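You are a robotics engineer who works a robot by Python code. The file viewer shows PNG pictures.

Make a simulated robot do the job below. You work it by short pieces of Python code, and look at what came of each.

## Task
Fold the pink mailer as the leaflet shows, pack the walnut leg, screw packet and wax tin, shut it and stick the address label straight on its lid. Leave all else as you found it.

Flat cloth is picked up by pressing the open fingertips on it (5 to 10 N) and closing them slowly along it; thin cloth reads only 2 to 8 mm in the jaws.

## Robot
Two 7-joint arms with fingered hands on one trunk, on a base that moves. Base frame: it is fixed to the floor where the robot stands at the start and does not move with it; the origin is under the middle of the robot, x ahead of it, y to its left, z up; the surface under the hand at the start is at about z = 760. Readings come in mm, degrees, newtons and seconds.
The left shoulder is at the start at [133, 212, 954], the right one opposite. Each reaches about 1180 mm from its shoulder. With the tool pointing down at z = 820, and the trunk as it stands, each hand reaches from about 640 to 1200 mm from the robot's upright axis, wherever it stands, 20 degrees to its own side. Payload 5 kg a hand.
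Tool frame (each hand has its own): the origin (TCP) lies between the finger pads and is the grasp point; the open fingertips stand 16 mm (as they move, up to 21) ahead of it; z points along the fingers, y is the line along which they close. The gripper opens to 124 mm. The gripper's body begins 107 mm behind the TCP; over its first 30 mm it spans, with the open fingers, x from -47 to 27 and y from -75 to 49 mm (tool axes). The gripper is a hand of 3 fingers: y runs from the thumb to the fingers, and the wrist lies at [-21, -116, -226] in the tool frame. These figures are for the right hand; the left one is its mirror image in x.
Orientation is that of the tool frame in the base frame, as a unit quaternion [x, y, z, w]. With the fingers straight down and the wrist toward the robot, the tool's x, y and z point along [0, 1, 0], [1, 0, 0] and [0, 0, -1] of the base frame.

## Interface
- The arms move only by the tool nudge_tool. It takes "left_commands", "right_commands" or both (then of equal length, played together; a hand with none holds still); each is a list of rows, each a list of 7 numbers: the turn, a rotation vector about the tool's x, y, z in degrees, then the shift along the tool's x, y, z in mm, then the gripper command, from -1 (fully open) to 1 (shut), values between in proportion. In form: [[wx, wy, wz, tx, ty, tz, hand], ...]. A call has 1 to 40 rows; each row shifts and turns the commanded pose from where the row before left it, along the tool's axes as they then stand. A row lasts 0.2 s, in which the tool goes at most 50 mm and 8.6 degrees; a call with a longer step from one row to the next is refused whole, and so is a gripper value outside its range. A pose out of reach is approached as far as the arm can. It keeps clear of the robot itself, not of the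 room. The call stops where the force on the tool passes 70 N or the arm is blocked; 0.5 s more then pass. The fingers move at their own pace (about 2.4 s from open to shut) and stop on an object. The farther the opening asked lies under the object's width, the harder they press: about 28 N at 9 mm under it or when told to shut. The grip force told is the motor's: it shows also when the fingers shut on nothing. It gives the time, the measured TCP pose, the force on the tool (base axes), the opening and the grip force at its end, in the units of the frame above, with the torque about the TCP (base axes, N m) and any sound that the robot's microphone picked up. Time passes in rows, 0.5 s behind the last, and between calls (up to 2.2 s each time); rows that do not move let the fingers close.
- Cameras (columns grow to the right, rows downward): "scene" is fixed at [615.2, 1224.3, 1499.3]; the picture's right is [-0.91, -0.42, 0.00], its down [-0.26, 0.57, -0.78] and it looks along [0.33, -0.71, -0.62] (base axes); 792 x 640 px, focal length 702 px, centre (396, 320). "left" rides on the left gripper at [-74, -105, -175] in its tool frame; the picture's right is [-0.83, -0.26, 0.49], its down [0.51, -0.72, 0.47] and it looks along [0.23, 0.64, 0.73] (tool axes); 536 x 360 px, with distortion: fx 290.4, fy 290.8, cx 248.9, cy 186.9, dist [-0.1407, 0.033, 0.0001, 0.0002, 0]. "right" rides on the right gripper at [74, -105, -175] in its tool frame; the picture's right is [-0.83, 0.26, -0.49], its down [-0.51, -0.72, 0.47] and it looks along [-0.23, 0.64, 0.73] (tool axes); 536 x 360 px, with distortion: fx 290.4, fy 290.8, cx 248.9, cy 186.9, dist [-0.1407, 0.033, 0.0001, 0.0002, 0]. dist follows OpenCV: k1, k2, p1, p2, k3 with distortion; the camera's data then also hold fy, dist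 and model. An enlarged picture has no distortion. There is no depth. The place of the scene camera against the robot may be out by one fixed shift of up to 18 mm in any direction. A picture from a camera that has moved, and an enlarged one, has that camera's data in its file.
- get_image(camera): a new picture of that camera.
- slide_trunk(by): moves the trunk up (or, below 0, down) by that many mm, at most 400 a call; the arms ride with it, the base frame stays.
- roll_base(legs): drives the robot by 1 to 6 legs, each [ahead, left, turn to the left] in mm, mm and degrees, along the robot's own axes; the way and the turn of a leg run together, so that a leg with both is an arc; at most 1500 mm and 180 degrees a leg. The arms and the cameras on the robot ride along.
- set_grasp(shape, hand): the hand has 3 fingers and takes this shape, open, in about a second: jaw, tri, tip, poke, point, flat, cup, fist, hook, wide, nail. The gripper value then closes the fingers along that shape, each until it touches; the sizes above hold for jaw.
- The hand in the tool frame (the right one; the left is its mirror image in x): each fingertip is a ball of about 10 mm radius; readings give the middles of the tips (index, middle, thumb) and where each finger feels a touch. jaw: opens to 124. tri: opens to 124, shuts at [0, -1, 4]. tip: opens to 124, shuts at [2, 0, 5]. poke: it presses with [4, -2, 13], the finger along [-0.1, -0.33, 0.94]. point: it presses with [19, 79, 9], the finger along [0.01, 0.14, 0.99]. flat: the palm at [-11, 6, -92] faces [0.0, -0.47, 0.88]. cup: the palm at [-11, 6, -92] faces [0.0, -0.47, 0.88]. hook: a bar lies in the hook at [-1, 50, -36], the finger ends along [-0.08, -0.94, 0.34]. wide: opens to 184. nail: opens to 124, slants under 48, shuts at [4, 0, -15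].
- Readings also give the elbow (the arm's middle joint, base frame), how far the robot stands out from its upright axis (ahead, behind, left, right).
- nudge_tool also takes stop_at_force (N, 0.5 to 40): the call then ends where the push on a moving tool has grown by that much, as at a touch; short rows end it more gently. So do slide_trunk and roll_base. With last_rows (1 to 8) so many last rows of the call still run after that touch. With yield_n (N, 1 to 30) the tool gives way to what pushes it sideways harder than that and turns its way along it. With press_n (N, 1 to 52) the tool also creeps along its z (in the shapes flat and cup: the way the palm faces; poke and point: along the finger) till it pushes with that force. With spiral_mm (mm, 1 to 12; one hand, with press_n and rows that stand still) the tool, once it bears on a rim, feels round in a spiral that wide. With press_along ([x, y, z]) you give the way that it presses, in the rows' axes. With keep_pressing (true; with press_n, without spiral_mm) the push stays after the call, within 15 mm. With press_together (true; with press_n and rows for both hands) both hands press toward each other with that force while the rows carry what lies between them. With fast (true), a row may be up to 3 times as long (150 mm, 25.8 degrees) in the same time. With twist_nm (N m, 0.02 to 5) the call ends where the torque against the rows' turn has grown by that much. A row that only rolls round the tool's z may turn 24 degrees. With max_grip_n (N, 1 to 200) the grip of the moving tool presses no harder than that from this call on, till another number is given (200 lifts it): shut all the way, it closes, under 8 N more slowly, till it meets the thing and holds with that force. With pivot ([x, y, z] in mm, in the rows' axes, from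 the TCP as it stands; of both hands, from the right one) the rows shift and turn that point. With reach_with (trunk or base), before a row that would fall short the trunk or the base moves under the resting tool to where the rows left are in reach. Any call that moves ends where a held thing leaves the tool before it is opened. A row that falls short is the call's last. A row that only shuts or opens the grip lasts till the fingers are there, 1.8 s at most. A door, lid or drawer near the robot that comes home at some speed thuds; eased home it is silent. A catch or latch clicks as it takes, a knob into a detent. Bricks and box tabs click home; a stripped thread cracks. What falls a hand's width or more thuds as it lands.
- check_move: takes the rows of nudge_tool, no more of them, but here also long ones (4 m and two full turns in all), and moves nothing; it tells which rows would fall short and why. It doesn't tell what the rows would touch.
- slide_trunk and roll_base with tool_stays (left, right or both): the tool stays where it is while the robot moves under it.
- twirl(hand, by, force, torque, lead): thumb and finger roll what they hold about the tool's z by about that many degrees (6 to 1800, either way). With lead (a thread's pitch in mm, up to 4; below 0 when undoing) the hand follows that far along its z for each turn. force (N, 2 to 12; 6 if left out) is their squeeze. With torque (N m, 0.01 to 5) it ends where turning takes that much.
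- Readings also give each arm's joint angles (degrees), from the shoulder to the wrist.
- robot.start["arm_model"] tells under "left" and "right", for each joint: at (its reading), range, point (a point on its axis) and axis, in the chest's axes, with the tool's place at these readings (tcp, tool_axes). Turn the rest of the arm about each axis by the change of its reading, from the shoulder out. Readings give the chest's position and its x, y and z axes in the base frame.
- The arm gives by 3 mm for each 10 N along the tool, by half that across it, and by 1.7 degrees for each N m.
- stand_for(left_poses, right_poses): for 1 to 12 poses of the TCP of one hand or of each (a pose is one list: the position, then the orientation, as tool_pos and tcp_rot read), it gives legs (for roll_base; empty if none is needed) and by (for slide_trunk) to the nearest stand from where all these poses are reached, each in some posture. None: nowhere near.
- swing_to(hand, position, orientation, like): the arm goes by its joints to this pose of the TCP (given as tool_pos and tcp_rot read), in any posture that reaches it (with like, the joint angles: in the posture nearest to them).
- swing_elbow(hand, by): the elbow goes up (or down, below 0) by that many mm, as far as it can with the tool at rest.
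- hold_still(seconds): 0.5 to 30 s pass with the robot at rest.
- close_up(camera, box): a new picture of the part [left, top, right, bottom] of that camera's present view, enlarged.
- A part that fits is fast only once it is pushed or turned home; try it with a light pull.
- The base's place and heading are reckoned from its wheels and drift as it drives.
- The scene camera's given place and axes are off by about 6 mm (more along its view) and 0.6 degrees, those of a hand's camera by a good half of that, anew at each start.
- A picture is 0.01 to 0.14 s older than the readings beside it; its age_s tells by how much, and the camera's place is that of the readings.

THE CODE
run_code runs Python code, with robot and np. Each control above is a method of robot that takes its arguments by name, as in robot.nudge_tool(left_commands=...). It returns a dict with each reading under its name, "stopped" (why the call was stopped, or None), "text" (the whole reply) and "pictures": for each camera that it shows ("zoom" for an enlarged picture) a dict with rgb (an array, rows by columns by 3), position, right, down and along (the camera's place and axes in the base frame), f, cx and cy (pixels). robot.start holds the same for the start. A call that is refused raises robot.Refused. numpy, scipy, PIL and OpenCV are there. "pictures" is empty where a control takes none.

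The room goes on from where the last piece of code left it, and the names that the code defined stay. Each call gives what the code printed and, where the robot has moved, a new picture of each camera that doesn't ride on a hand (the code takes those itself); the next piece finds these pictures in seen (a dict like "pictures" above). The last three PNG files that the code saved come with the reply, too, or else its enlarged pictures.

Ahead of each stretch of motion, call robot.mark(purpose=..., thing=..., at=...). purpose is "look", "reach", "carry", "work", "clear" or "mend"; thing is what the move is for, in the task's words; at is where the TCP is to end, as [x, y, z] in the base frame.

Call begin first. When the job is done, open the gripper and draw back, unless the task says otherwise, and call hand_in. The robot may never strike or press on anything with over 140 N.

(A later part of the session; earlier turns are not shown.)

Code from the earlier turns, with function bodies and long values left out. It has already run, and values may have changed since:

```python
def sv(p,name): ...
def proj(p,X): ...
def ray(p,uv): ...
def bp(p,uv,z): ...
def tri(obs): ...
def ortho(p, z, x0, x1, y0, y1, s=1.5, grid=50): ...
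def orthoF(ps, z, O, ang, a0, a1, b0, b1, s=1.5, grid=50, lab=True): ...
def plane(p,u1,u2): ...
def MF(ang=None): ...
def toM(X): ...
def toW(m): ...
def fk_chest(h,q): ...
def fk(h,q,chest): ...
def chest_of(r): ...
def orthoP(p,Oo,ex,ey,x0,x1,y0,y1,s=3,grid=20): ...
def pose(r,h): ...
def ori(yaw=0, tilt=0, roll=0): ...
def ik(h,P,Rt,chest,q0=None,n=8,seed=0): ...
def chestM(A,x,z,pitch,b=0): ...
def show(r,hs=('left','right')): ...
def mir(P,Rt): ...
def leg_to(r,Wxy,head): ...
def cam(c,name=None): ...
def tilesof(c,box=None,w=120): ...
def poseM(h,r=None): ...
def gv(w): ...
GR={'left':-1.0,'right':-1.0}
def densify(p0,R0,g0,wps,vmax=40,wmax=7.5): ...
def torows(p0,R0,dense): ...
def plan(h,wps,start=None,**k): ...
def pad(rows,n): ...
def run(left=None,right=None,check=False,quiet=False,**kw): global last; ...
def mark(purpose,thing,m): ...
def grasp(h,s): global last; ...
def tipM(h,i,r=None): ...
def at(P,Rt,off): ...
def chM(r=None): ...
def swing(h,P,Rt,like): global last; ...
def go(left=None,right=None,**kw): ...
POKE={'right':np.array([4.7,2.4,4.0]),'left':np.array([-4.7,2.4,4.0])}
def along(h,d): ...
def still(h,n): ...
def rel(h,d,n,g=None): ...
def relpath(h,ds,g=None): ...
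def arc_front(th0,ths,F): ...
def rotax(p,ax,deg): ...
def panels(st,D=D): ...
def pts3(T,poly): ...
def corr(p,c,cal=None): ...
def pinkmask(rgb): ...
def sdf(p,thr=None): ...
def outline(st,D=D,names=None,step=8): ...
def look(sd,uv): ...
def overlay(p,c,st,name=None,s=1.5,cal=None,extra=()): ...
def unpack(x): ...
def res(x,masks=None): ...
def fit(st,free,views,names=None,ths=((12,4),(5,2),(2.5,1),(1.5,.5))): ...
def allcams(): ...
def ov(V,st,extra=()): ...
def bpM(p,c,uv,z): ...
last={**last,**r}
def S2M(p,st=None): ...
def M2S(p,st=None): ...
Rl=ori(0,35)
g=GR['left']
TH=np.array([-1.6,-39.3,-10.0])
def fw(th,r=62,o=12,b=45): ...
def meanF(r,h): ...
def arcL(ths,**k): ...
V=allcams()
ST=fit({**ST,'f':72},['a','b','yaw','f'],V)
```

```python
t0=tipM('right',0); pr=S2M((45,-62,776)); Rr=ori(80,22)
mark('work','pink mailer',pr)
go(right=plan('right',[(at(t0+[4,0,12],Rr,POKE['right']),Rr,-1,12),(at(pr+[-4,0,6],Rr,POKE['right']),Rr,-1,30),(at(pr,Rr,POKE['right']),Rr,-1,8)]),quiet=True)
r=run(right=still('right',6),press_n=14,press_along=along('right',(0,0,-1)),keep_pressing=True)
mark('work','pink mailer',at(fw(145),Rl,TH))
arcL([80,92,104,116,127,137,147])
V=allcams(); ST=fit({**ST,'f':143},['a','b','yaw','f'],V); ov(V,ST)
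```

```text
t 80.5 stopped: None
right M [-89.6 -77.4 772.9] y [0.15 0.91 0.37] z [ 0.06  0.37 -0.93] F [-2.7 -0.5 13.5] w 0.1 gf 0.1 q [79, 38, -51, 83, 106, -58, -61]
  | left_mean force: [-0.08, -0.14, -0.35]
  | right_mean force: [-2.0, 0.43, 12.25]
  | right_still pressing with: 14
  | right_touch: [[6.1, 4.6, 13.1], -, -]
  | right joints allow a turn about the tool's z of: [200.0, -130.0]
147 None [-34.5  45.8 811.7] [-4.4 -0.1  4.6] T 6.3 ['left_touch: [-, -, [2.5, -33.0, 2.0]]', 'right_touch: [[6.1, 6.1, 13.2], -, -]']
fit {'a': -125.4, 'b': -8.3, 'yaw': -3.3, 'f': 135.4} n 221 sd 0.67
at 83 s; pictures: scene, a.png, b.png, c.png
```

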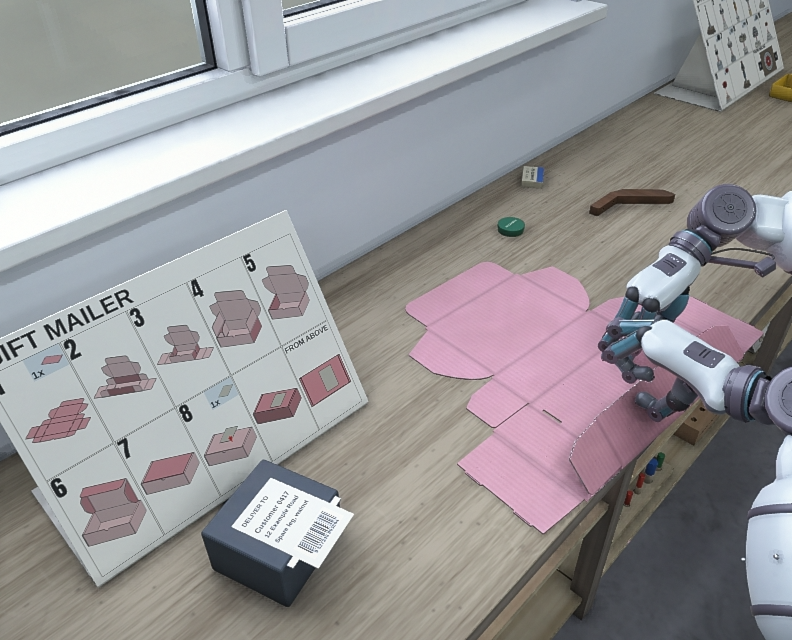

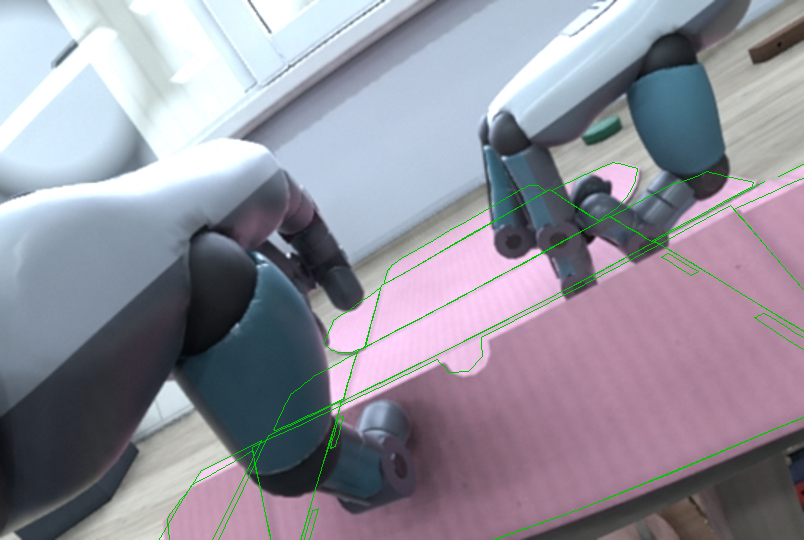

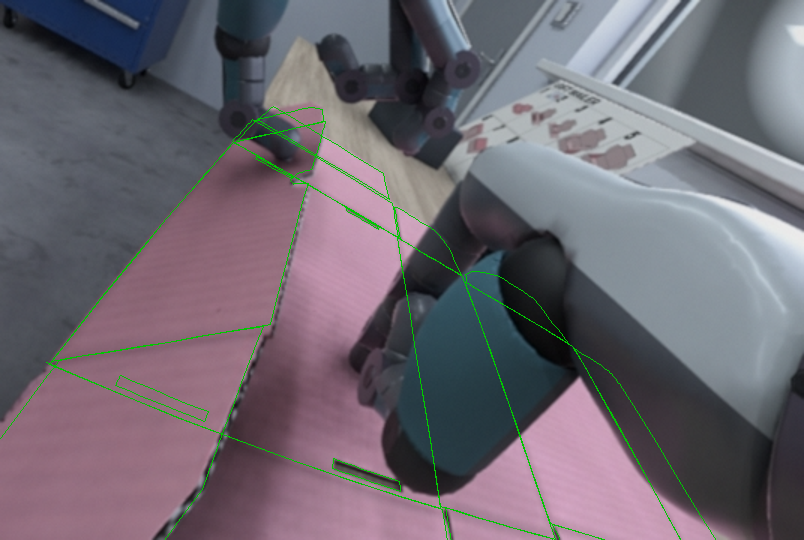

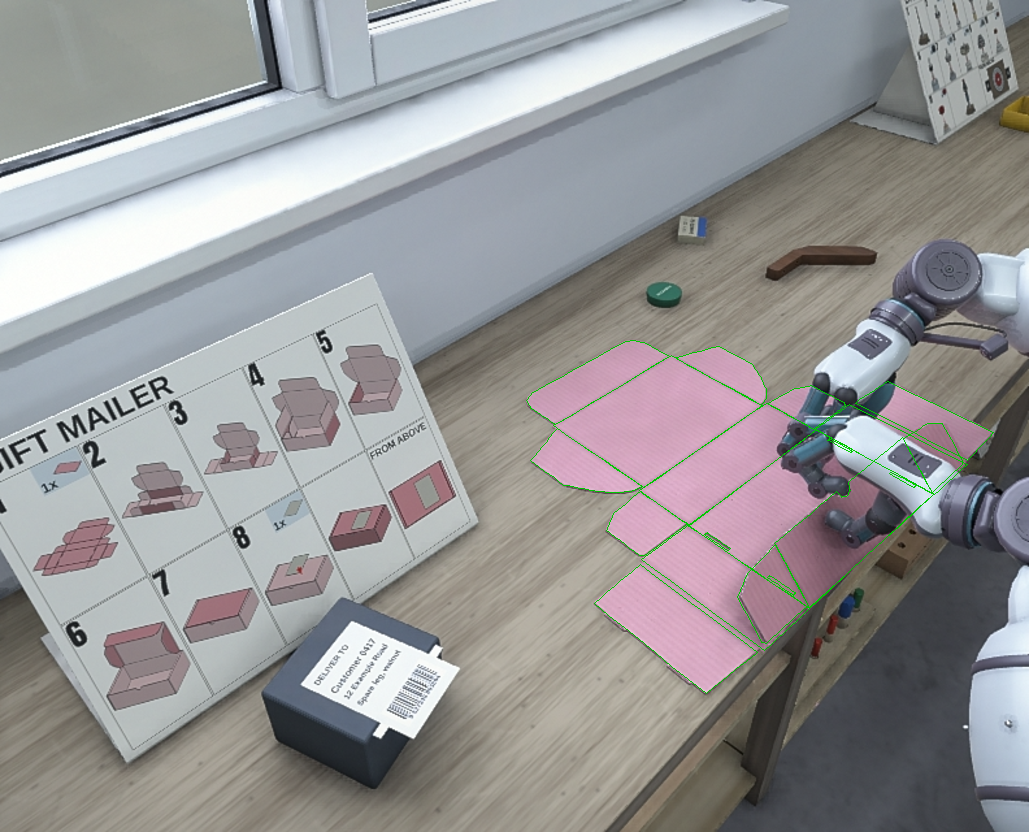

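```python
print(M2S(tipM('left',2)))
r=run(left=rel('left',(3,0,-9),4)+still('left',3),stop_at_force=6); print(M2S(tipM('left',2)),meanF(r,'left'))
V=allcams(); ST=fit({**ST,'f':143},['a','b','yaw','f'],V); ov(V,ST)
```

```text
[-46.05781879  41.41361002 811.7121303 ]
t 84.1 stopped: stopped in row 4 (left hand): the force on the tool changed by as much as was asked; the commanded pose now lies on the row's line, as far along as the tool got
left M [-131.4   34.7  824.6] y [ 0.82 -0.    0.57] z [ 0.57 -0.   -0.82] F [-1.7  1.4  5.4] w 55.5 gf 0.0 q [54, 23, -42, 120, -20, -71, 51]
  | left_touch: [-, -, [4.0, -35.1, 3.1]]
  | right_still pressing with: 14
  | right_touch: [[6.4, 6.4, 13.3], -, -]
  | left joints allow a turn about the tool's z of: [300.0, -120.0]
  | stopped in row 4 (left hand): the force on the tool changed by as much as was asked; the commanded pose now lies on the row's line, as far along as the tool got
[-45.47878385  39.93672179 809.03535282] [-1.7  1.4  5.4]
fit {'a': -125.2, 'b': -8.9, 'yaw': -3.3, 'f': 134.6} n 221 sd 0.6
at 84 s; pictures: scene, a.png, b.png, c.png
```

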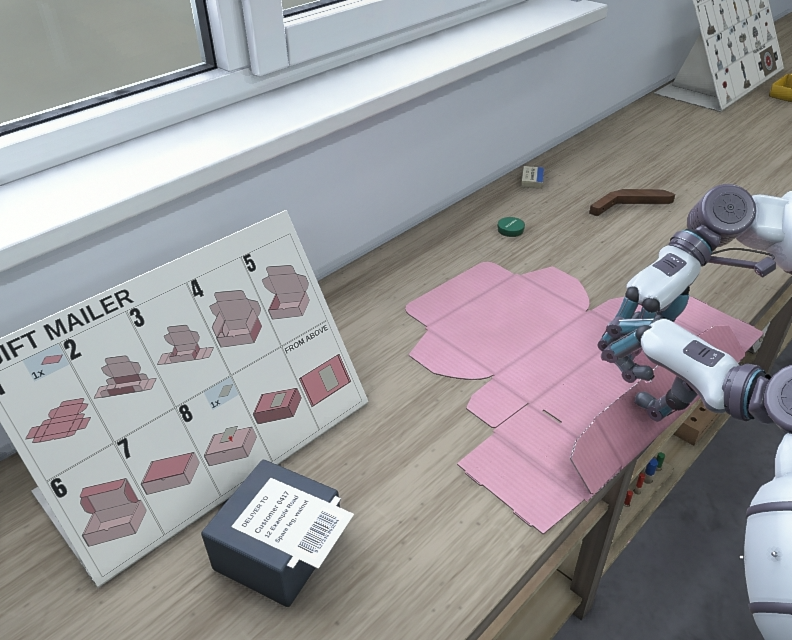

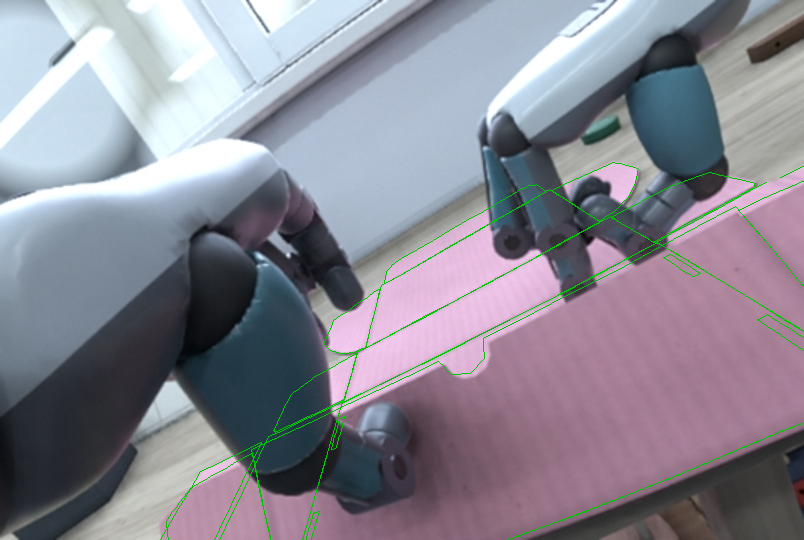

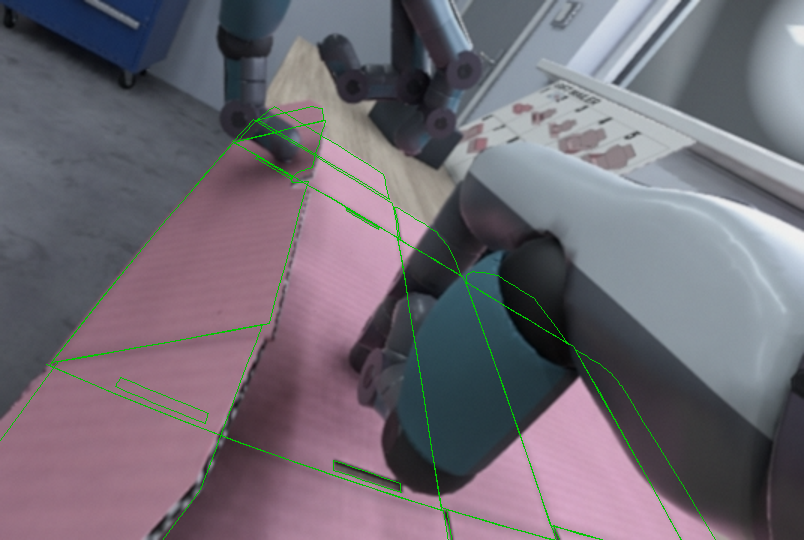

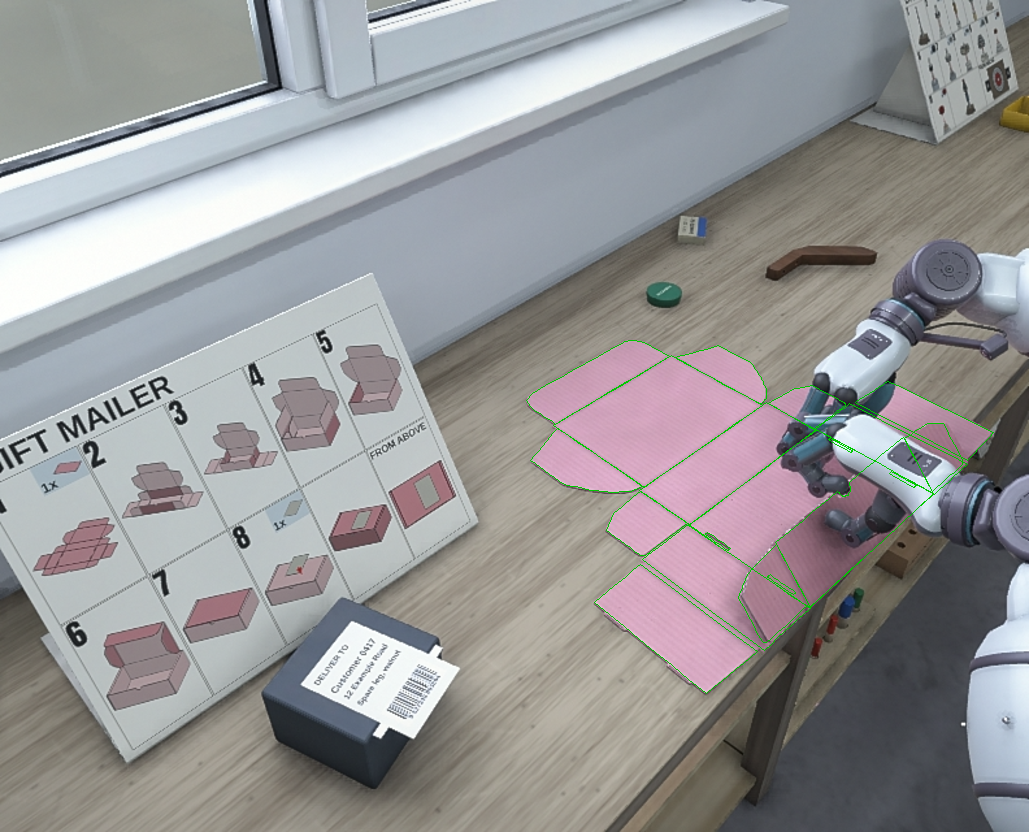

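```python
mark('clear','pink mailer',at(fw(60),Rl,TH))
arcL([128,115,100,85,72,60])
V=allcams(); ST=fit({**ST,'f':80},['a','b','yaw','f'],V); ov(V,ST)
```

```text
60 None [-118.3   43.8  806. ] [ 0.  -0.  -0.1] T 0.1 ['right_touch: [[5.9, 5.0, 12.8], -, -]']
fit {'a': -125.2, 'b': -8.2, 'yaw': -3.2, 'f': 74.8} n 273 sd 0.63
at 86 s; pictures: scene, a.png, b.png, c.png
```

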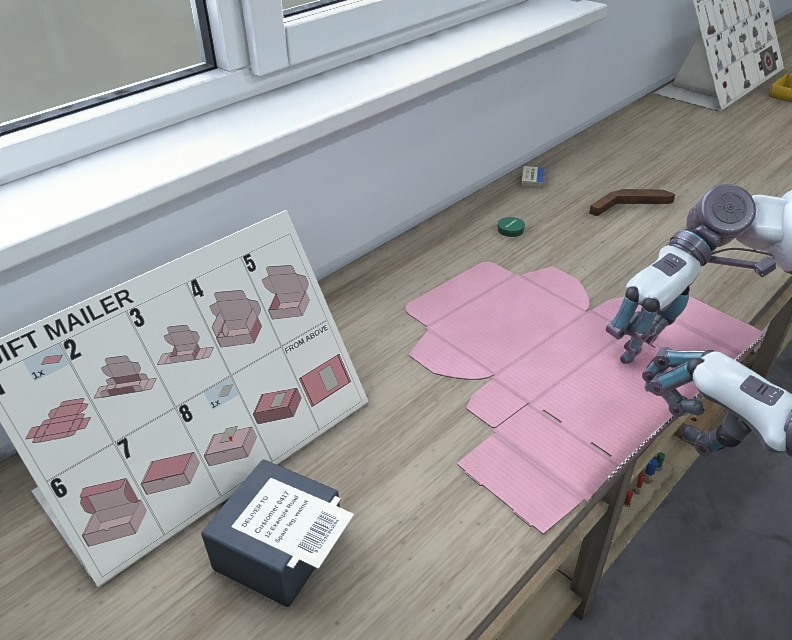

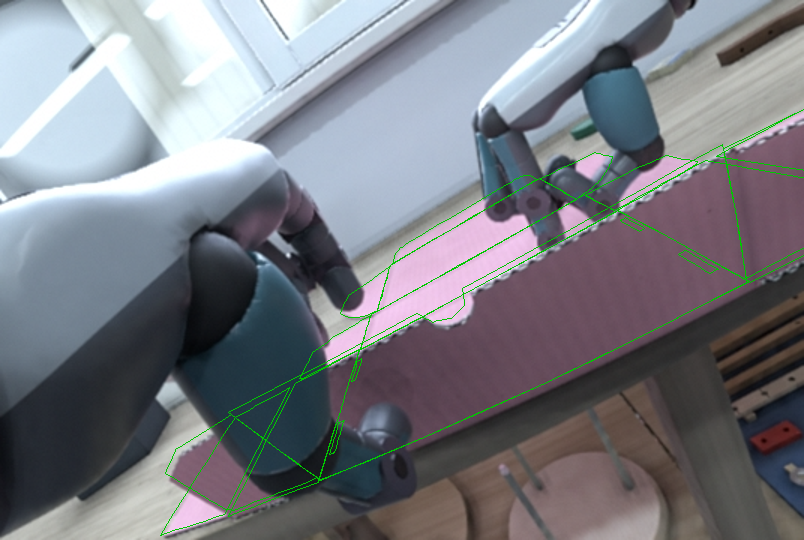

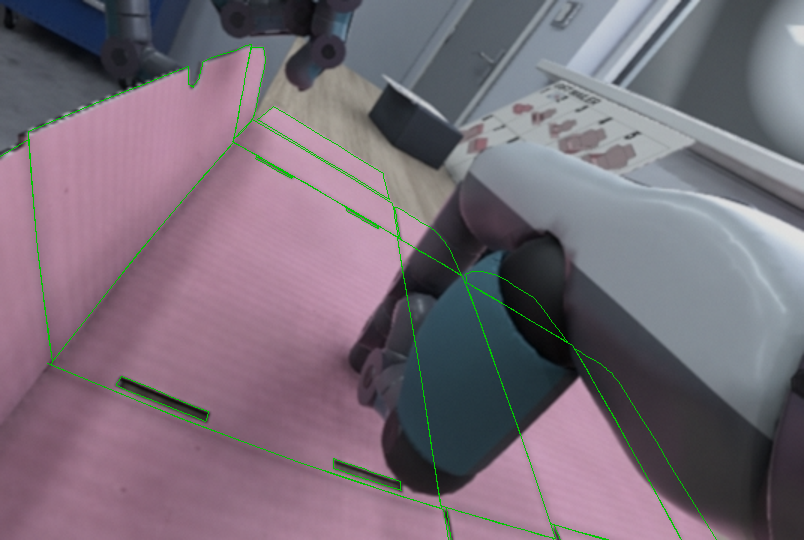

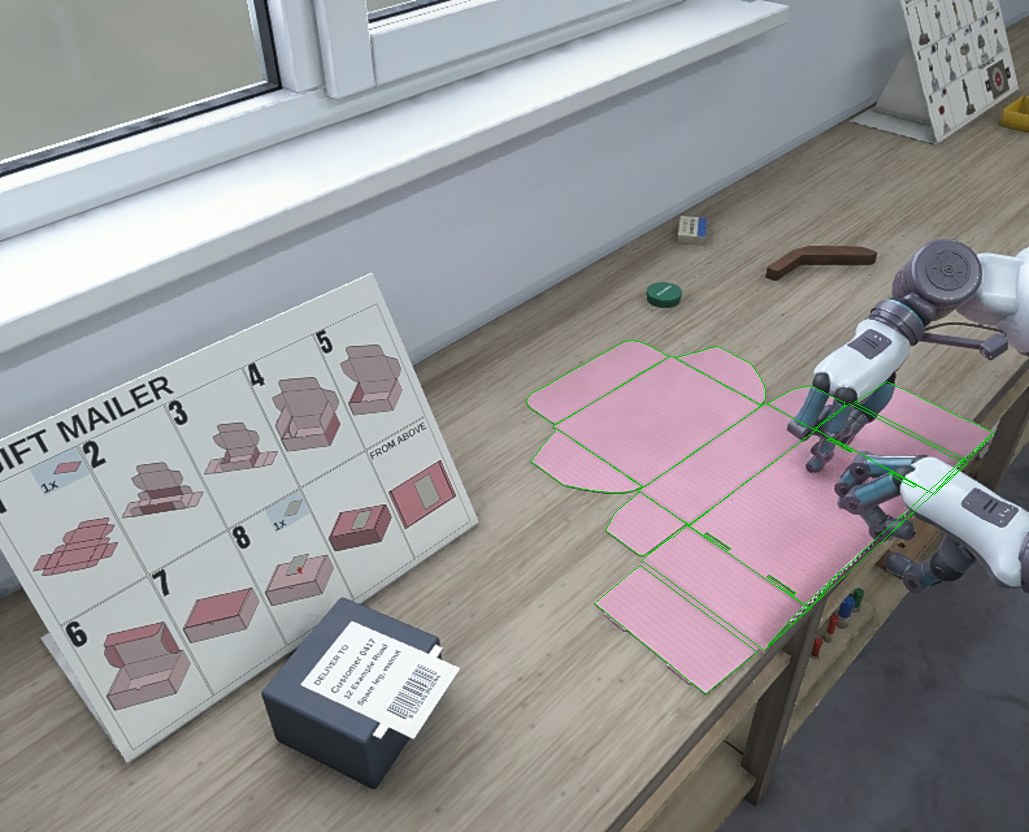

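```python
IX=np.array([-2.3,37.4,-7.8]); Rl=ori(0,5); g=GR['left']
i0=tipM('left',0)
rl=plan('left',[(at(S2M((-70,85,852)),ori(0,20),IX),ori(0,20),g,25),(at(S2M((-76,110,840)),Rl,IX),Rl,g,20),(at(S2M((-80,110,826)),Rl,IX),Rl,g,14)])
rr=plan('right',[(poseM('right')[0]+[0,-10,30],None,-1,20),(poseM('right')[0]+[25,-110,85],ori(45,22,18),-1,35)])
mark('reach','pink mailer',at(S2M((-80,110,826)),Rl,IX))
go(rl,rr)
mark('work','pink mailer',poseM('left')[0]+[-40,0,0])
r=run(left=rel('left',(-38,0,-3),7)+rel('left',(12,0,3),2)); 
grasp('right','point')
V=allcams(); ST=fit({**ST,'a':-146,'yaw':-1,'b':-2},['a','b','yaw','f'],V,ths=((20,8),(12,4),(5,2),(2.5,1),(1.5,.5))); ov(V,ST)
```

```text
t 88.7 stopped: None
left M [-237.7  108.5  814.8] y [ 1.   -0.    0.09] z [ 0.09  0.   -1.  ] F [-0.  -0.4 -0.4] w 55.8 gf 0.1 q [53, 28, -32, 131, 10, -98, 42]
right M [ -65.5 -187.3  852.3] y [0.74 0.57 0.35] z [ 0.07  0.46 -0.89] F [-0.2  0.2 -0.3] w 0.1 gf 0.0 q [79, 52, -49, 94, 98, -42, -17]
  | left joints allow a turn about the tool's z of: [250.0, -30.0]
  | right joints allow a turn about the tool's z of: [180.0, -160.0]
t 90.9 stopped: None
left M [-261.8  110.5  814.8] y [ 1.   -0.01  0.09] z [ 0.09  0.   -1.  ] F [-0.8  0.1  0. ] w 56.0 gf 0.1 q [52, 28, -32, 134, 10, -100, 42]
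  | left joints allow a turn about the tool's z of: [260.0, -80.0]
right point [[19.1, 81.3, -2.0], [-14.2, -9.5, -62.8], [24.2, 40.2, -32.5]] 0.1
fit {'a': -137.3, 'b': -7.6, 'yaw': -1.1, 'f': 60.8} n 311 sd 0.58
at 93 s; pictures: scene, a.png, b.png, c.png
```

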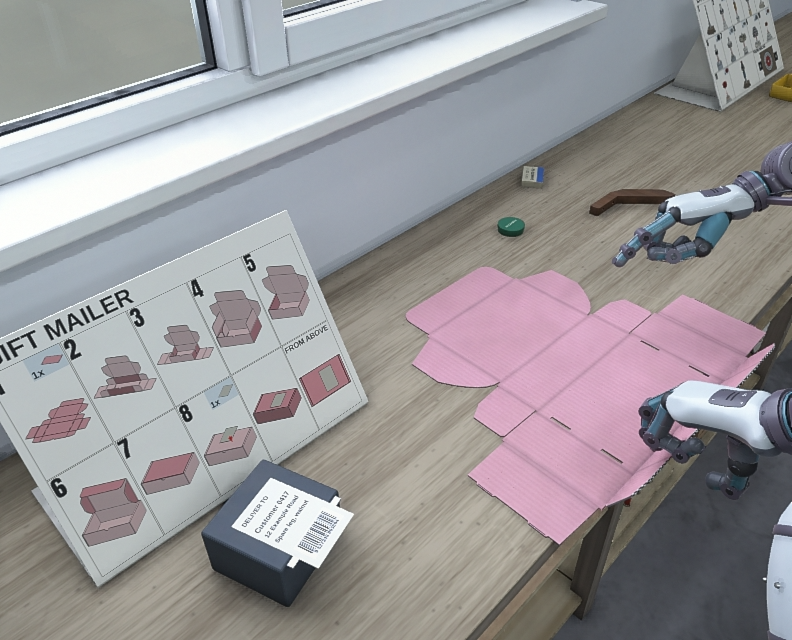

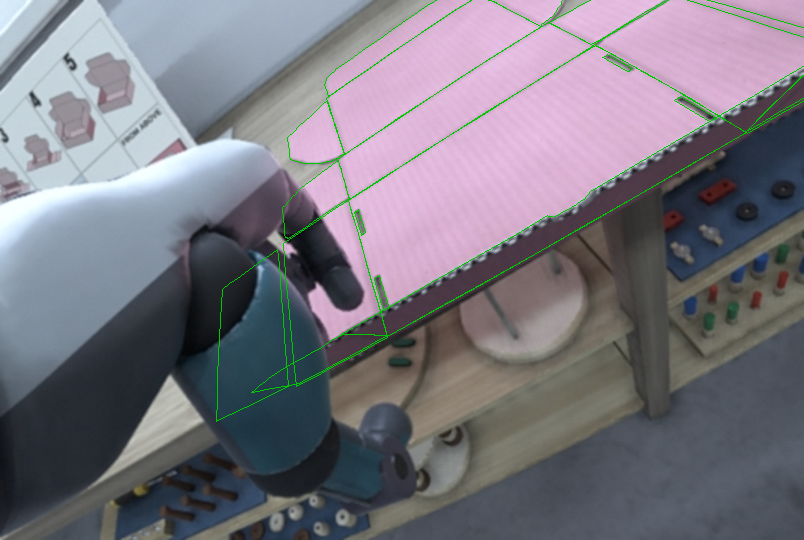

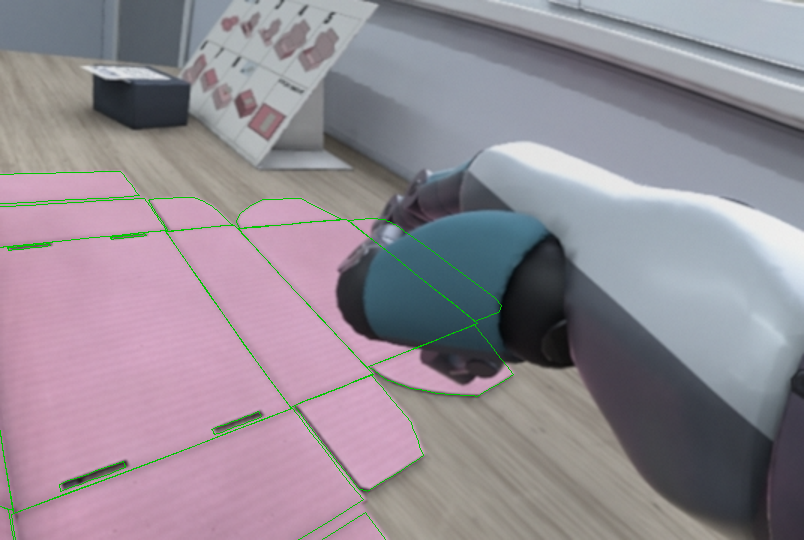

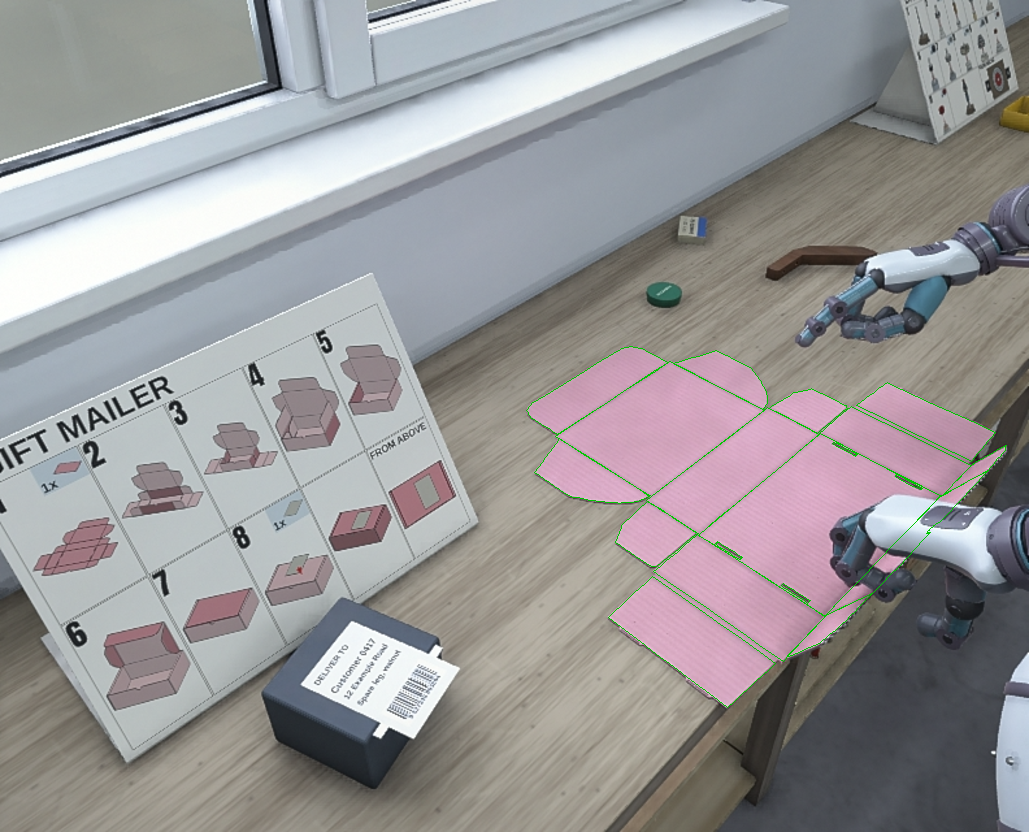

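```python
Rl=ori(-3,-5); pl=S2M((89,232,775))
i0=tipM('left',0)
rl=plan('left',[(at(i0+[12,0,45],ori(0,3),IX),ori(0,3),g,25),(at(S2M((10,215,860)),Rl,IX),Rl,g,45),(at(pl+[0,0,22],Rl,IX),Rl,g,40),(at(pl,Rl,IX),Rl,g,12)])
mark('reach','pink mailer',at(pl,Rl,IX))
go(rl)
r=run(left=still('left',5),press_n=3.5,quiet=True); print(M2S(tipM('left',0)))
mark('work','pink mailer',poseM('left')[0]+[-28,0,0])
r=run(left=rel('left',(-28,0,0),6),press_n=3)
V=allcams(); ST=fit({**ST,'a':-144,'yaw':2},['a','b','yaw','f'],V,ths=((20,8),(12,4),(5,2),(2.5,1),(1.5,.5))); ov(V,ST)
print(last['right_fingertips'])
Zh=robot.close_up(camera='scene',box=[600,170,792,300])['pictures']['zoom']
p,Rm=pose(last,'right'); orthoP(corr(Zh,'scene'),p+Rm[:,0]*19,Rm[:,1],Rm[:,2],-140,110,-220,40,3.5).save('b.png')
```

```text
t 95.0 stopped: None
left M [-82.1 227.5 770.3] y [ 0.99 -0.05 -0.09] z [-0.09  0.   -1.  ] F [-0.1 -0.4 -0.4] w 56.0 gf 0.0 q [63, 28, -23, 102, 27, -88, 23]
  | left joints allow a turn about the tool's z of: [200.0, -110.0]
[ 86.70040832 233.61203374 771.60400028]
t 98.2 stopped: None
left M [-110.6  229.1  768. ] y [ 0.99 -0.05 -0.09] z [-0.09  0.   -1.  ] F [-0.3 -0.3  1.7] w 56.0 gf 0.1 q [60, 30, -22, 106, 27, -89, 25]
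  | left_touch: [[-1.8, 33.6, 1.4], -, -]
  | left joints allow a turn about the tool's z of: [210.0, -50.0]
fit {'a': -144.0, 'b': -11.2, 'yaw': 1.8, 'f': 60.2} n 244 sd 0.67
[[19.7, 78.0, -0.2], [-13.7, -9.5, -69.5], [23.4, 36.6, -33.0]]
at 98 s; pictures: scene, a.png, c.png, b.png
```

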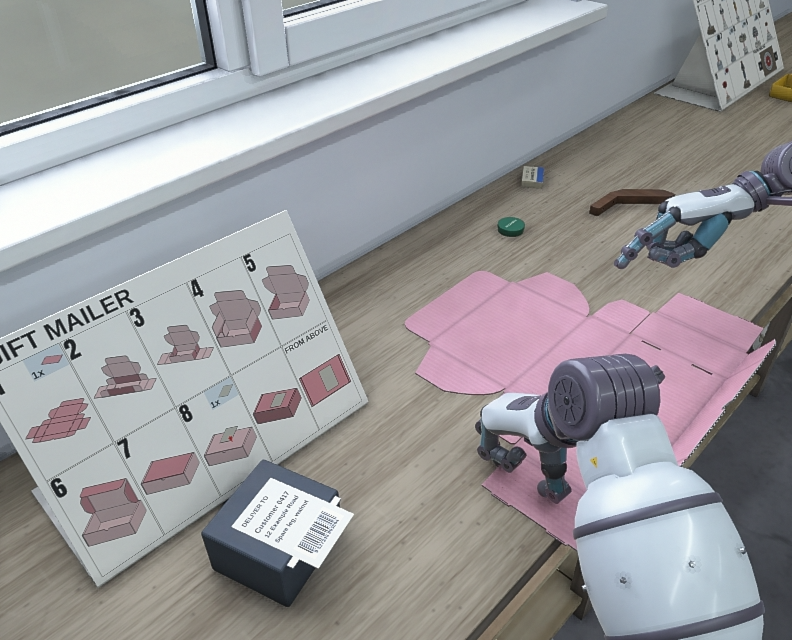

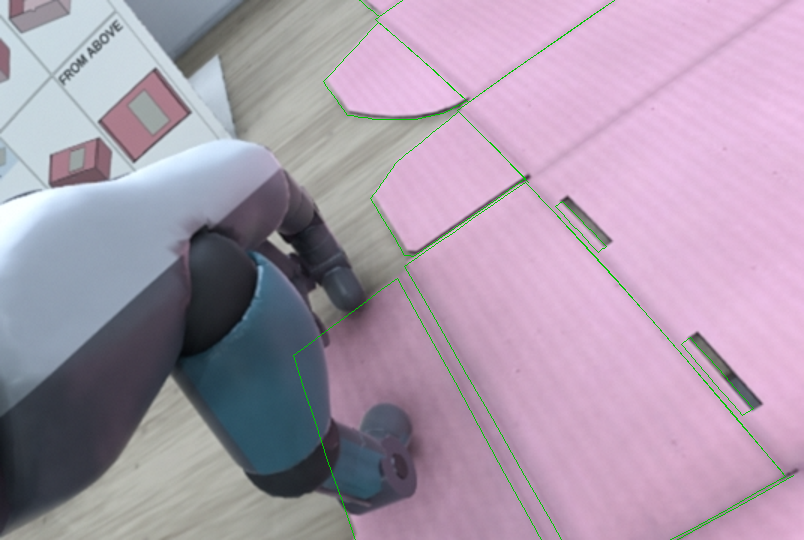

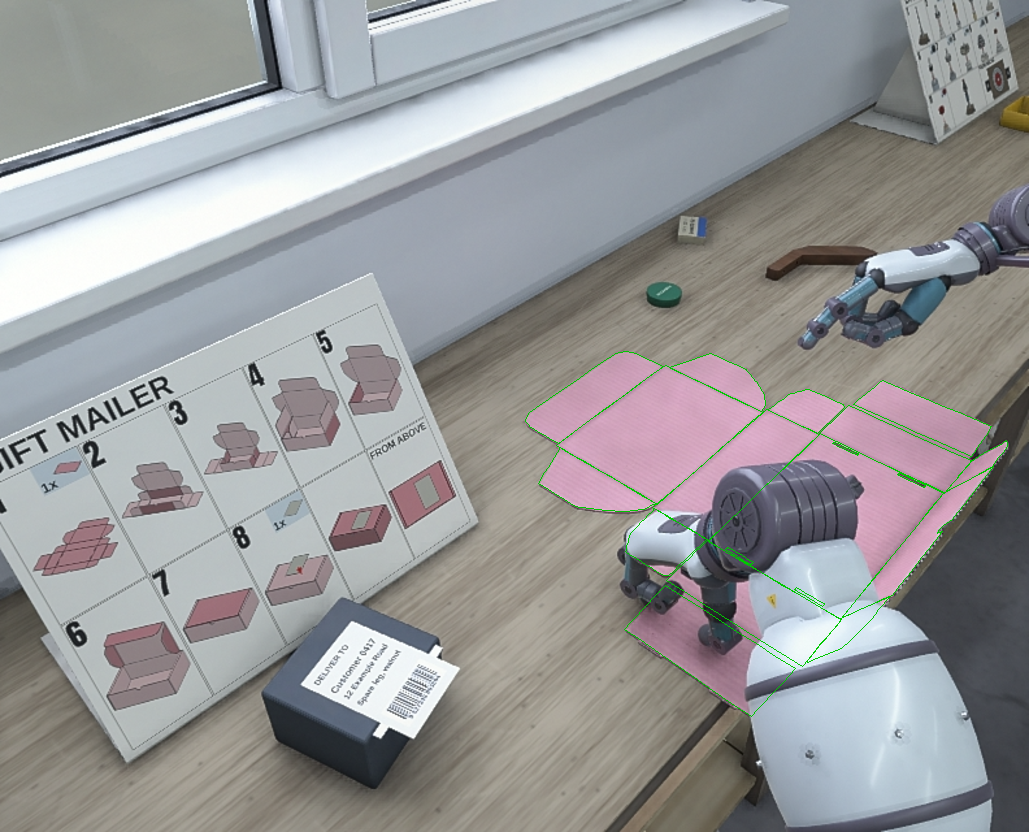

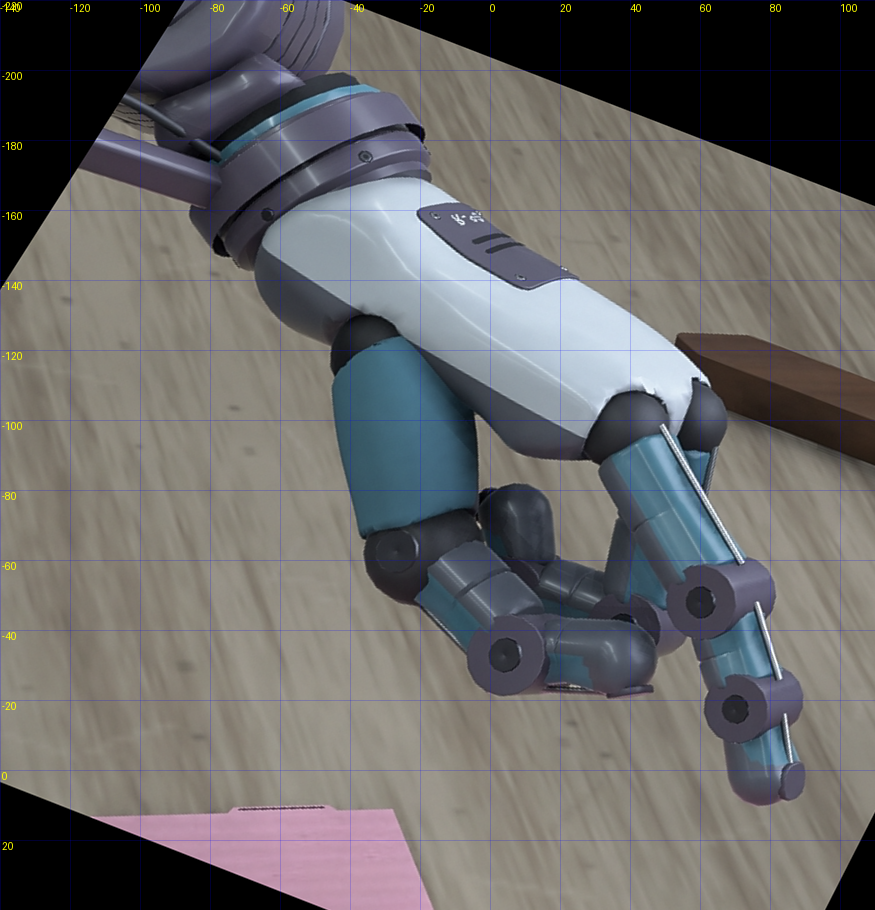

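```python
PT={'right':np.array([19.7,78.0,0.0]),'left':np.array([-19.7,78.0,0.0])}
Rr=ori(ST['yaw'],0,62); pr=S2M((239,-203,794))
b=ik('right',at(S2M((239,-160,794)),Rr,PT['right']),Rr,chM(),np.array(last['right_joint angles']),n=3); print([(round(m),q.round().astype(int).tolist()) for m,q in b])
rr=plan('right',[(at(pr+[-15,-15,35],Rr,PT['right']),Rr,-1,30),(at(pr,Rr,PT['right']),Rr,-1,15)])
pl=S2M((-66,243,779)); i0=tipM('left',0)
rl=plan('left',[(at(i0+[3,0,16],Rl,IX),Rl,g,16),(at(pl+[5,0,10],Rl,IX),Rl,g,35),(at(pl,Rl,IX),Rl,g,10)])
mark('reach','pink mailer',at(pr,Rr,PT['right']))
go(rl,rr); print(M2S(tipM('left',0)),M2S(tipM('right',0)),last['right_elbow'])
V=allcams(); ST=fit(ST,['a','b','yaw','f'],V); ov(V,ST)
```

```text
[(60, [71, 37, -37, 71, 104, -42, 9]), (35, [110, 45, -112, 71, 18, 24, 135]), (3, [67, 31, -26, 71, -86, 49, -169])]
t 101.0 stopped: None
left M [-256.9  233.9  771.6] y [ 0.99 -0.05 -0.09] z [-0.09  0.01 -1.  ] F [-0.5  0.4  0.4] w 56.0 gf 0.0 q [45, 36, -17, 127, 27, -95, 31]
right M [  25.  -216.8  774.9] y [ 1.    0.03 -0.  ] z [-0.03  0.88 -0.47] F [ 0.4 -0.5  0.5] w 119.0 gf 0.0 q [75, 41, -45, 67, 117, -41, 2]
  | left joints allow a turn about the tool's z of: [230.0, -40.0]
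  | right joints allow a turn about the tool's z of: [130.0, -60.0]
[-66.17013954 243.11055827 776.75891788] [ 240.49912829 -201.4705369   792.07707976] [82.5, 73.2, 918.1]
fit {'a': -144.8, 'b': -13.0, 'yaw': 2.1, 'f': 61.0} n 291 sd 0.76
at 101 s; pictures: scene, a.png, b.png, c.png
```

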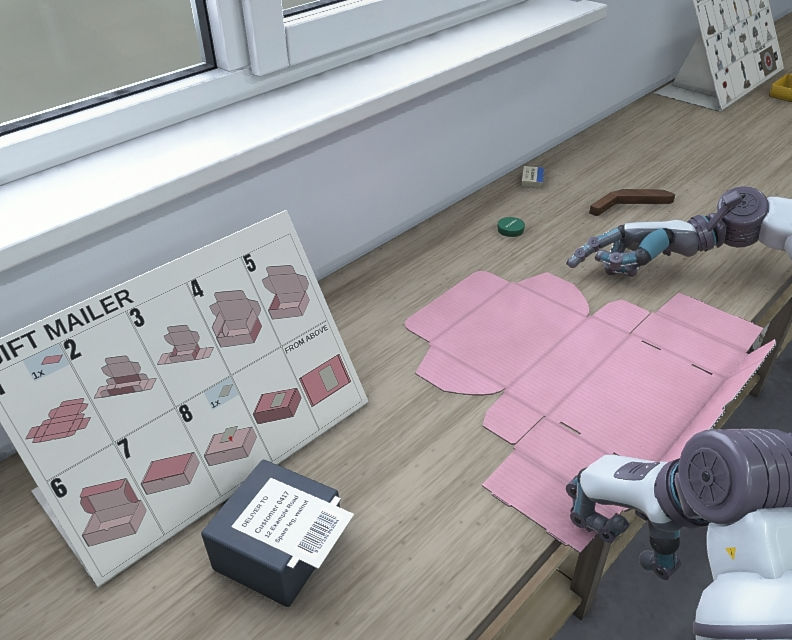

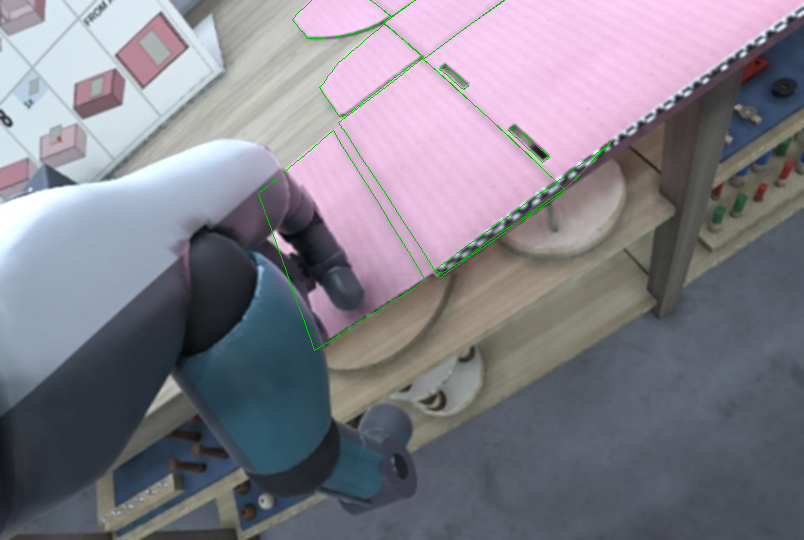

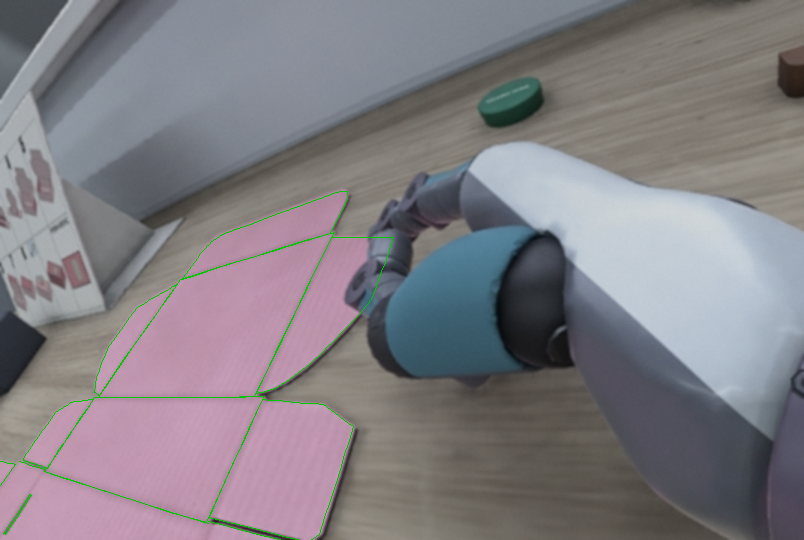

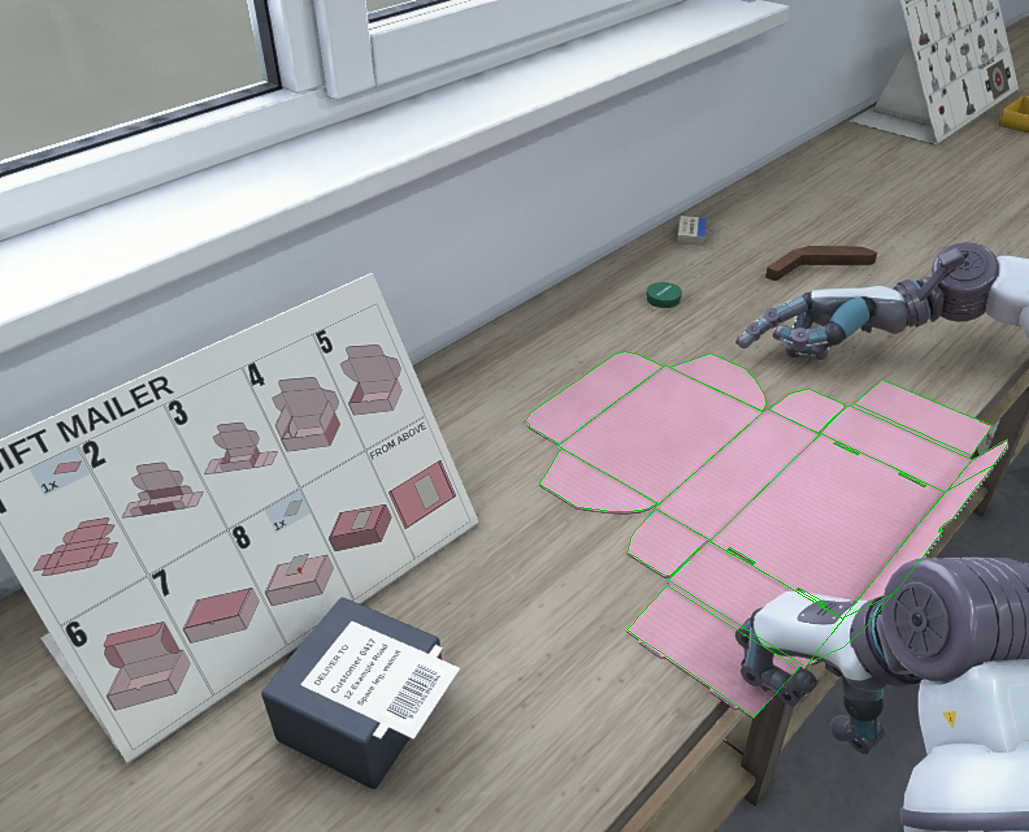

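```python
print(last['right_fingertips'])
mark('work','pink mailer',poseM('left')[0]+[0,0,-9])
r=run(left=rel('left',(-1,0,-9),8)); print(M2S(tipM('left',0)))
V=allcams(); ST=fit({**ST,'pitch':7,'piv':-43},['a','b','yaw','pitch'],V,ths=((25,8),(12,4),(5,2),(2.5,1),(1.5,.5))); ov(V,ST)
```

```text
[[19.7, 78.0, -0.2], [-13.7, -9.5, -69.5], [23.4, 36.6, -33.0]]
t 103.0 stopped: None
left M [-255.1  232.   765. ] y [ 0.99 -0.05 -0.09] z [-0.09  0.01 -1.  ] F [-0.3  0.8  4.7] w 55.9 gf 0.1 q [44, 36, -17, 127, 26, -94, 31]
  | left_touch: [[-6.5, 36.0, 3.6], -, -]
  | left joints allow a turn about the tool's z of: [230.0, -40.0]
[-62.38594555 243.35044944 770.37362068]
fit {'a': -144.5, 'b': -13.5, 'yaw': 2.1, 'pitch': 7.1} n 233 sd 0.84
at 103 s; pictures: scene, a.png, b.png, c.png
```

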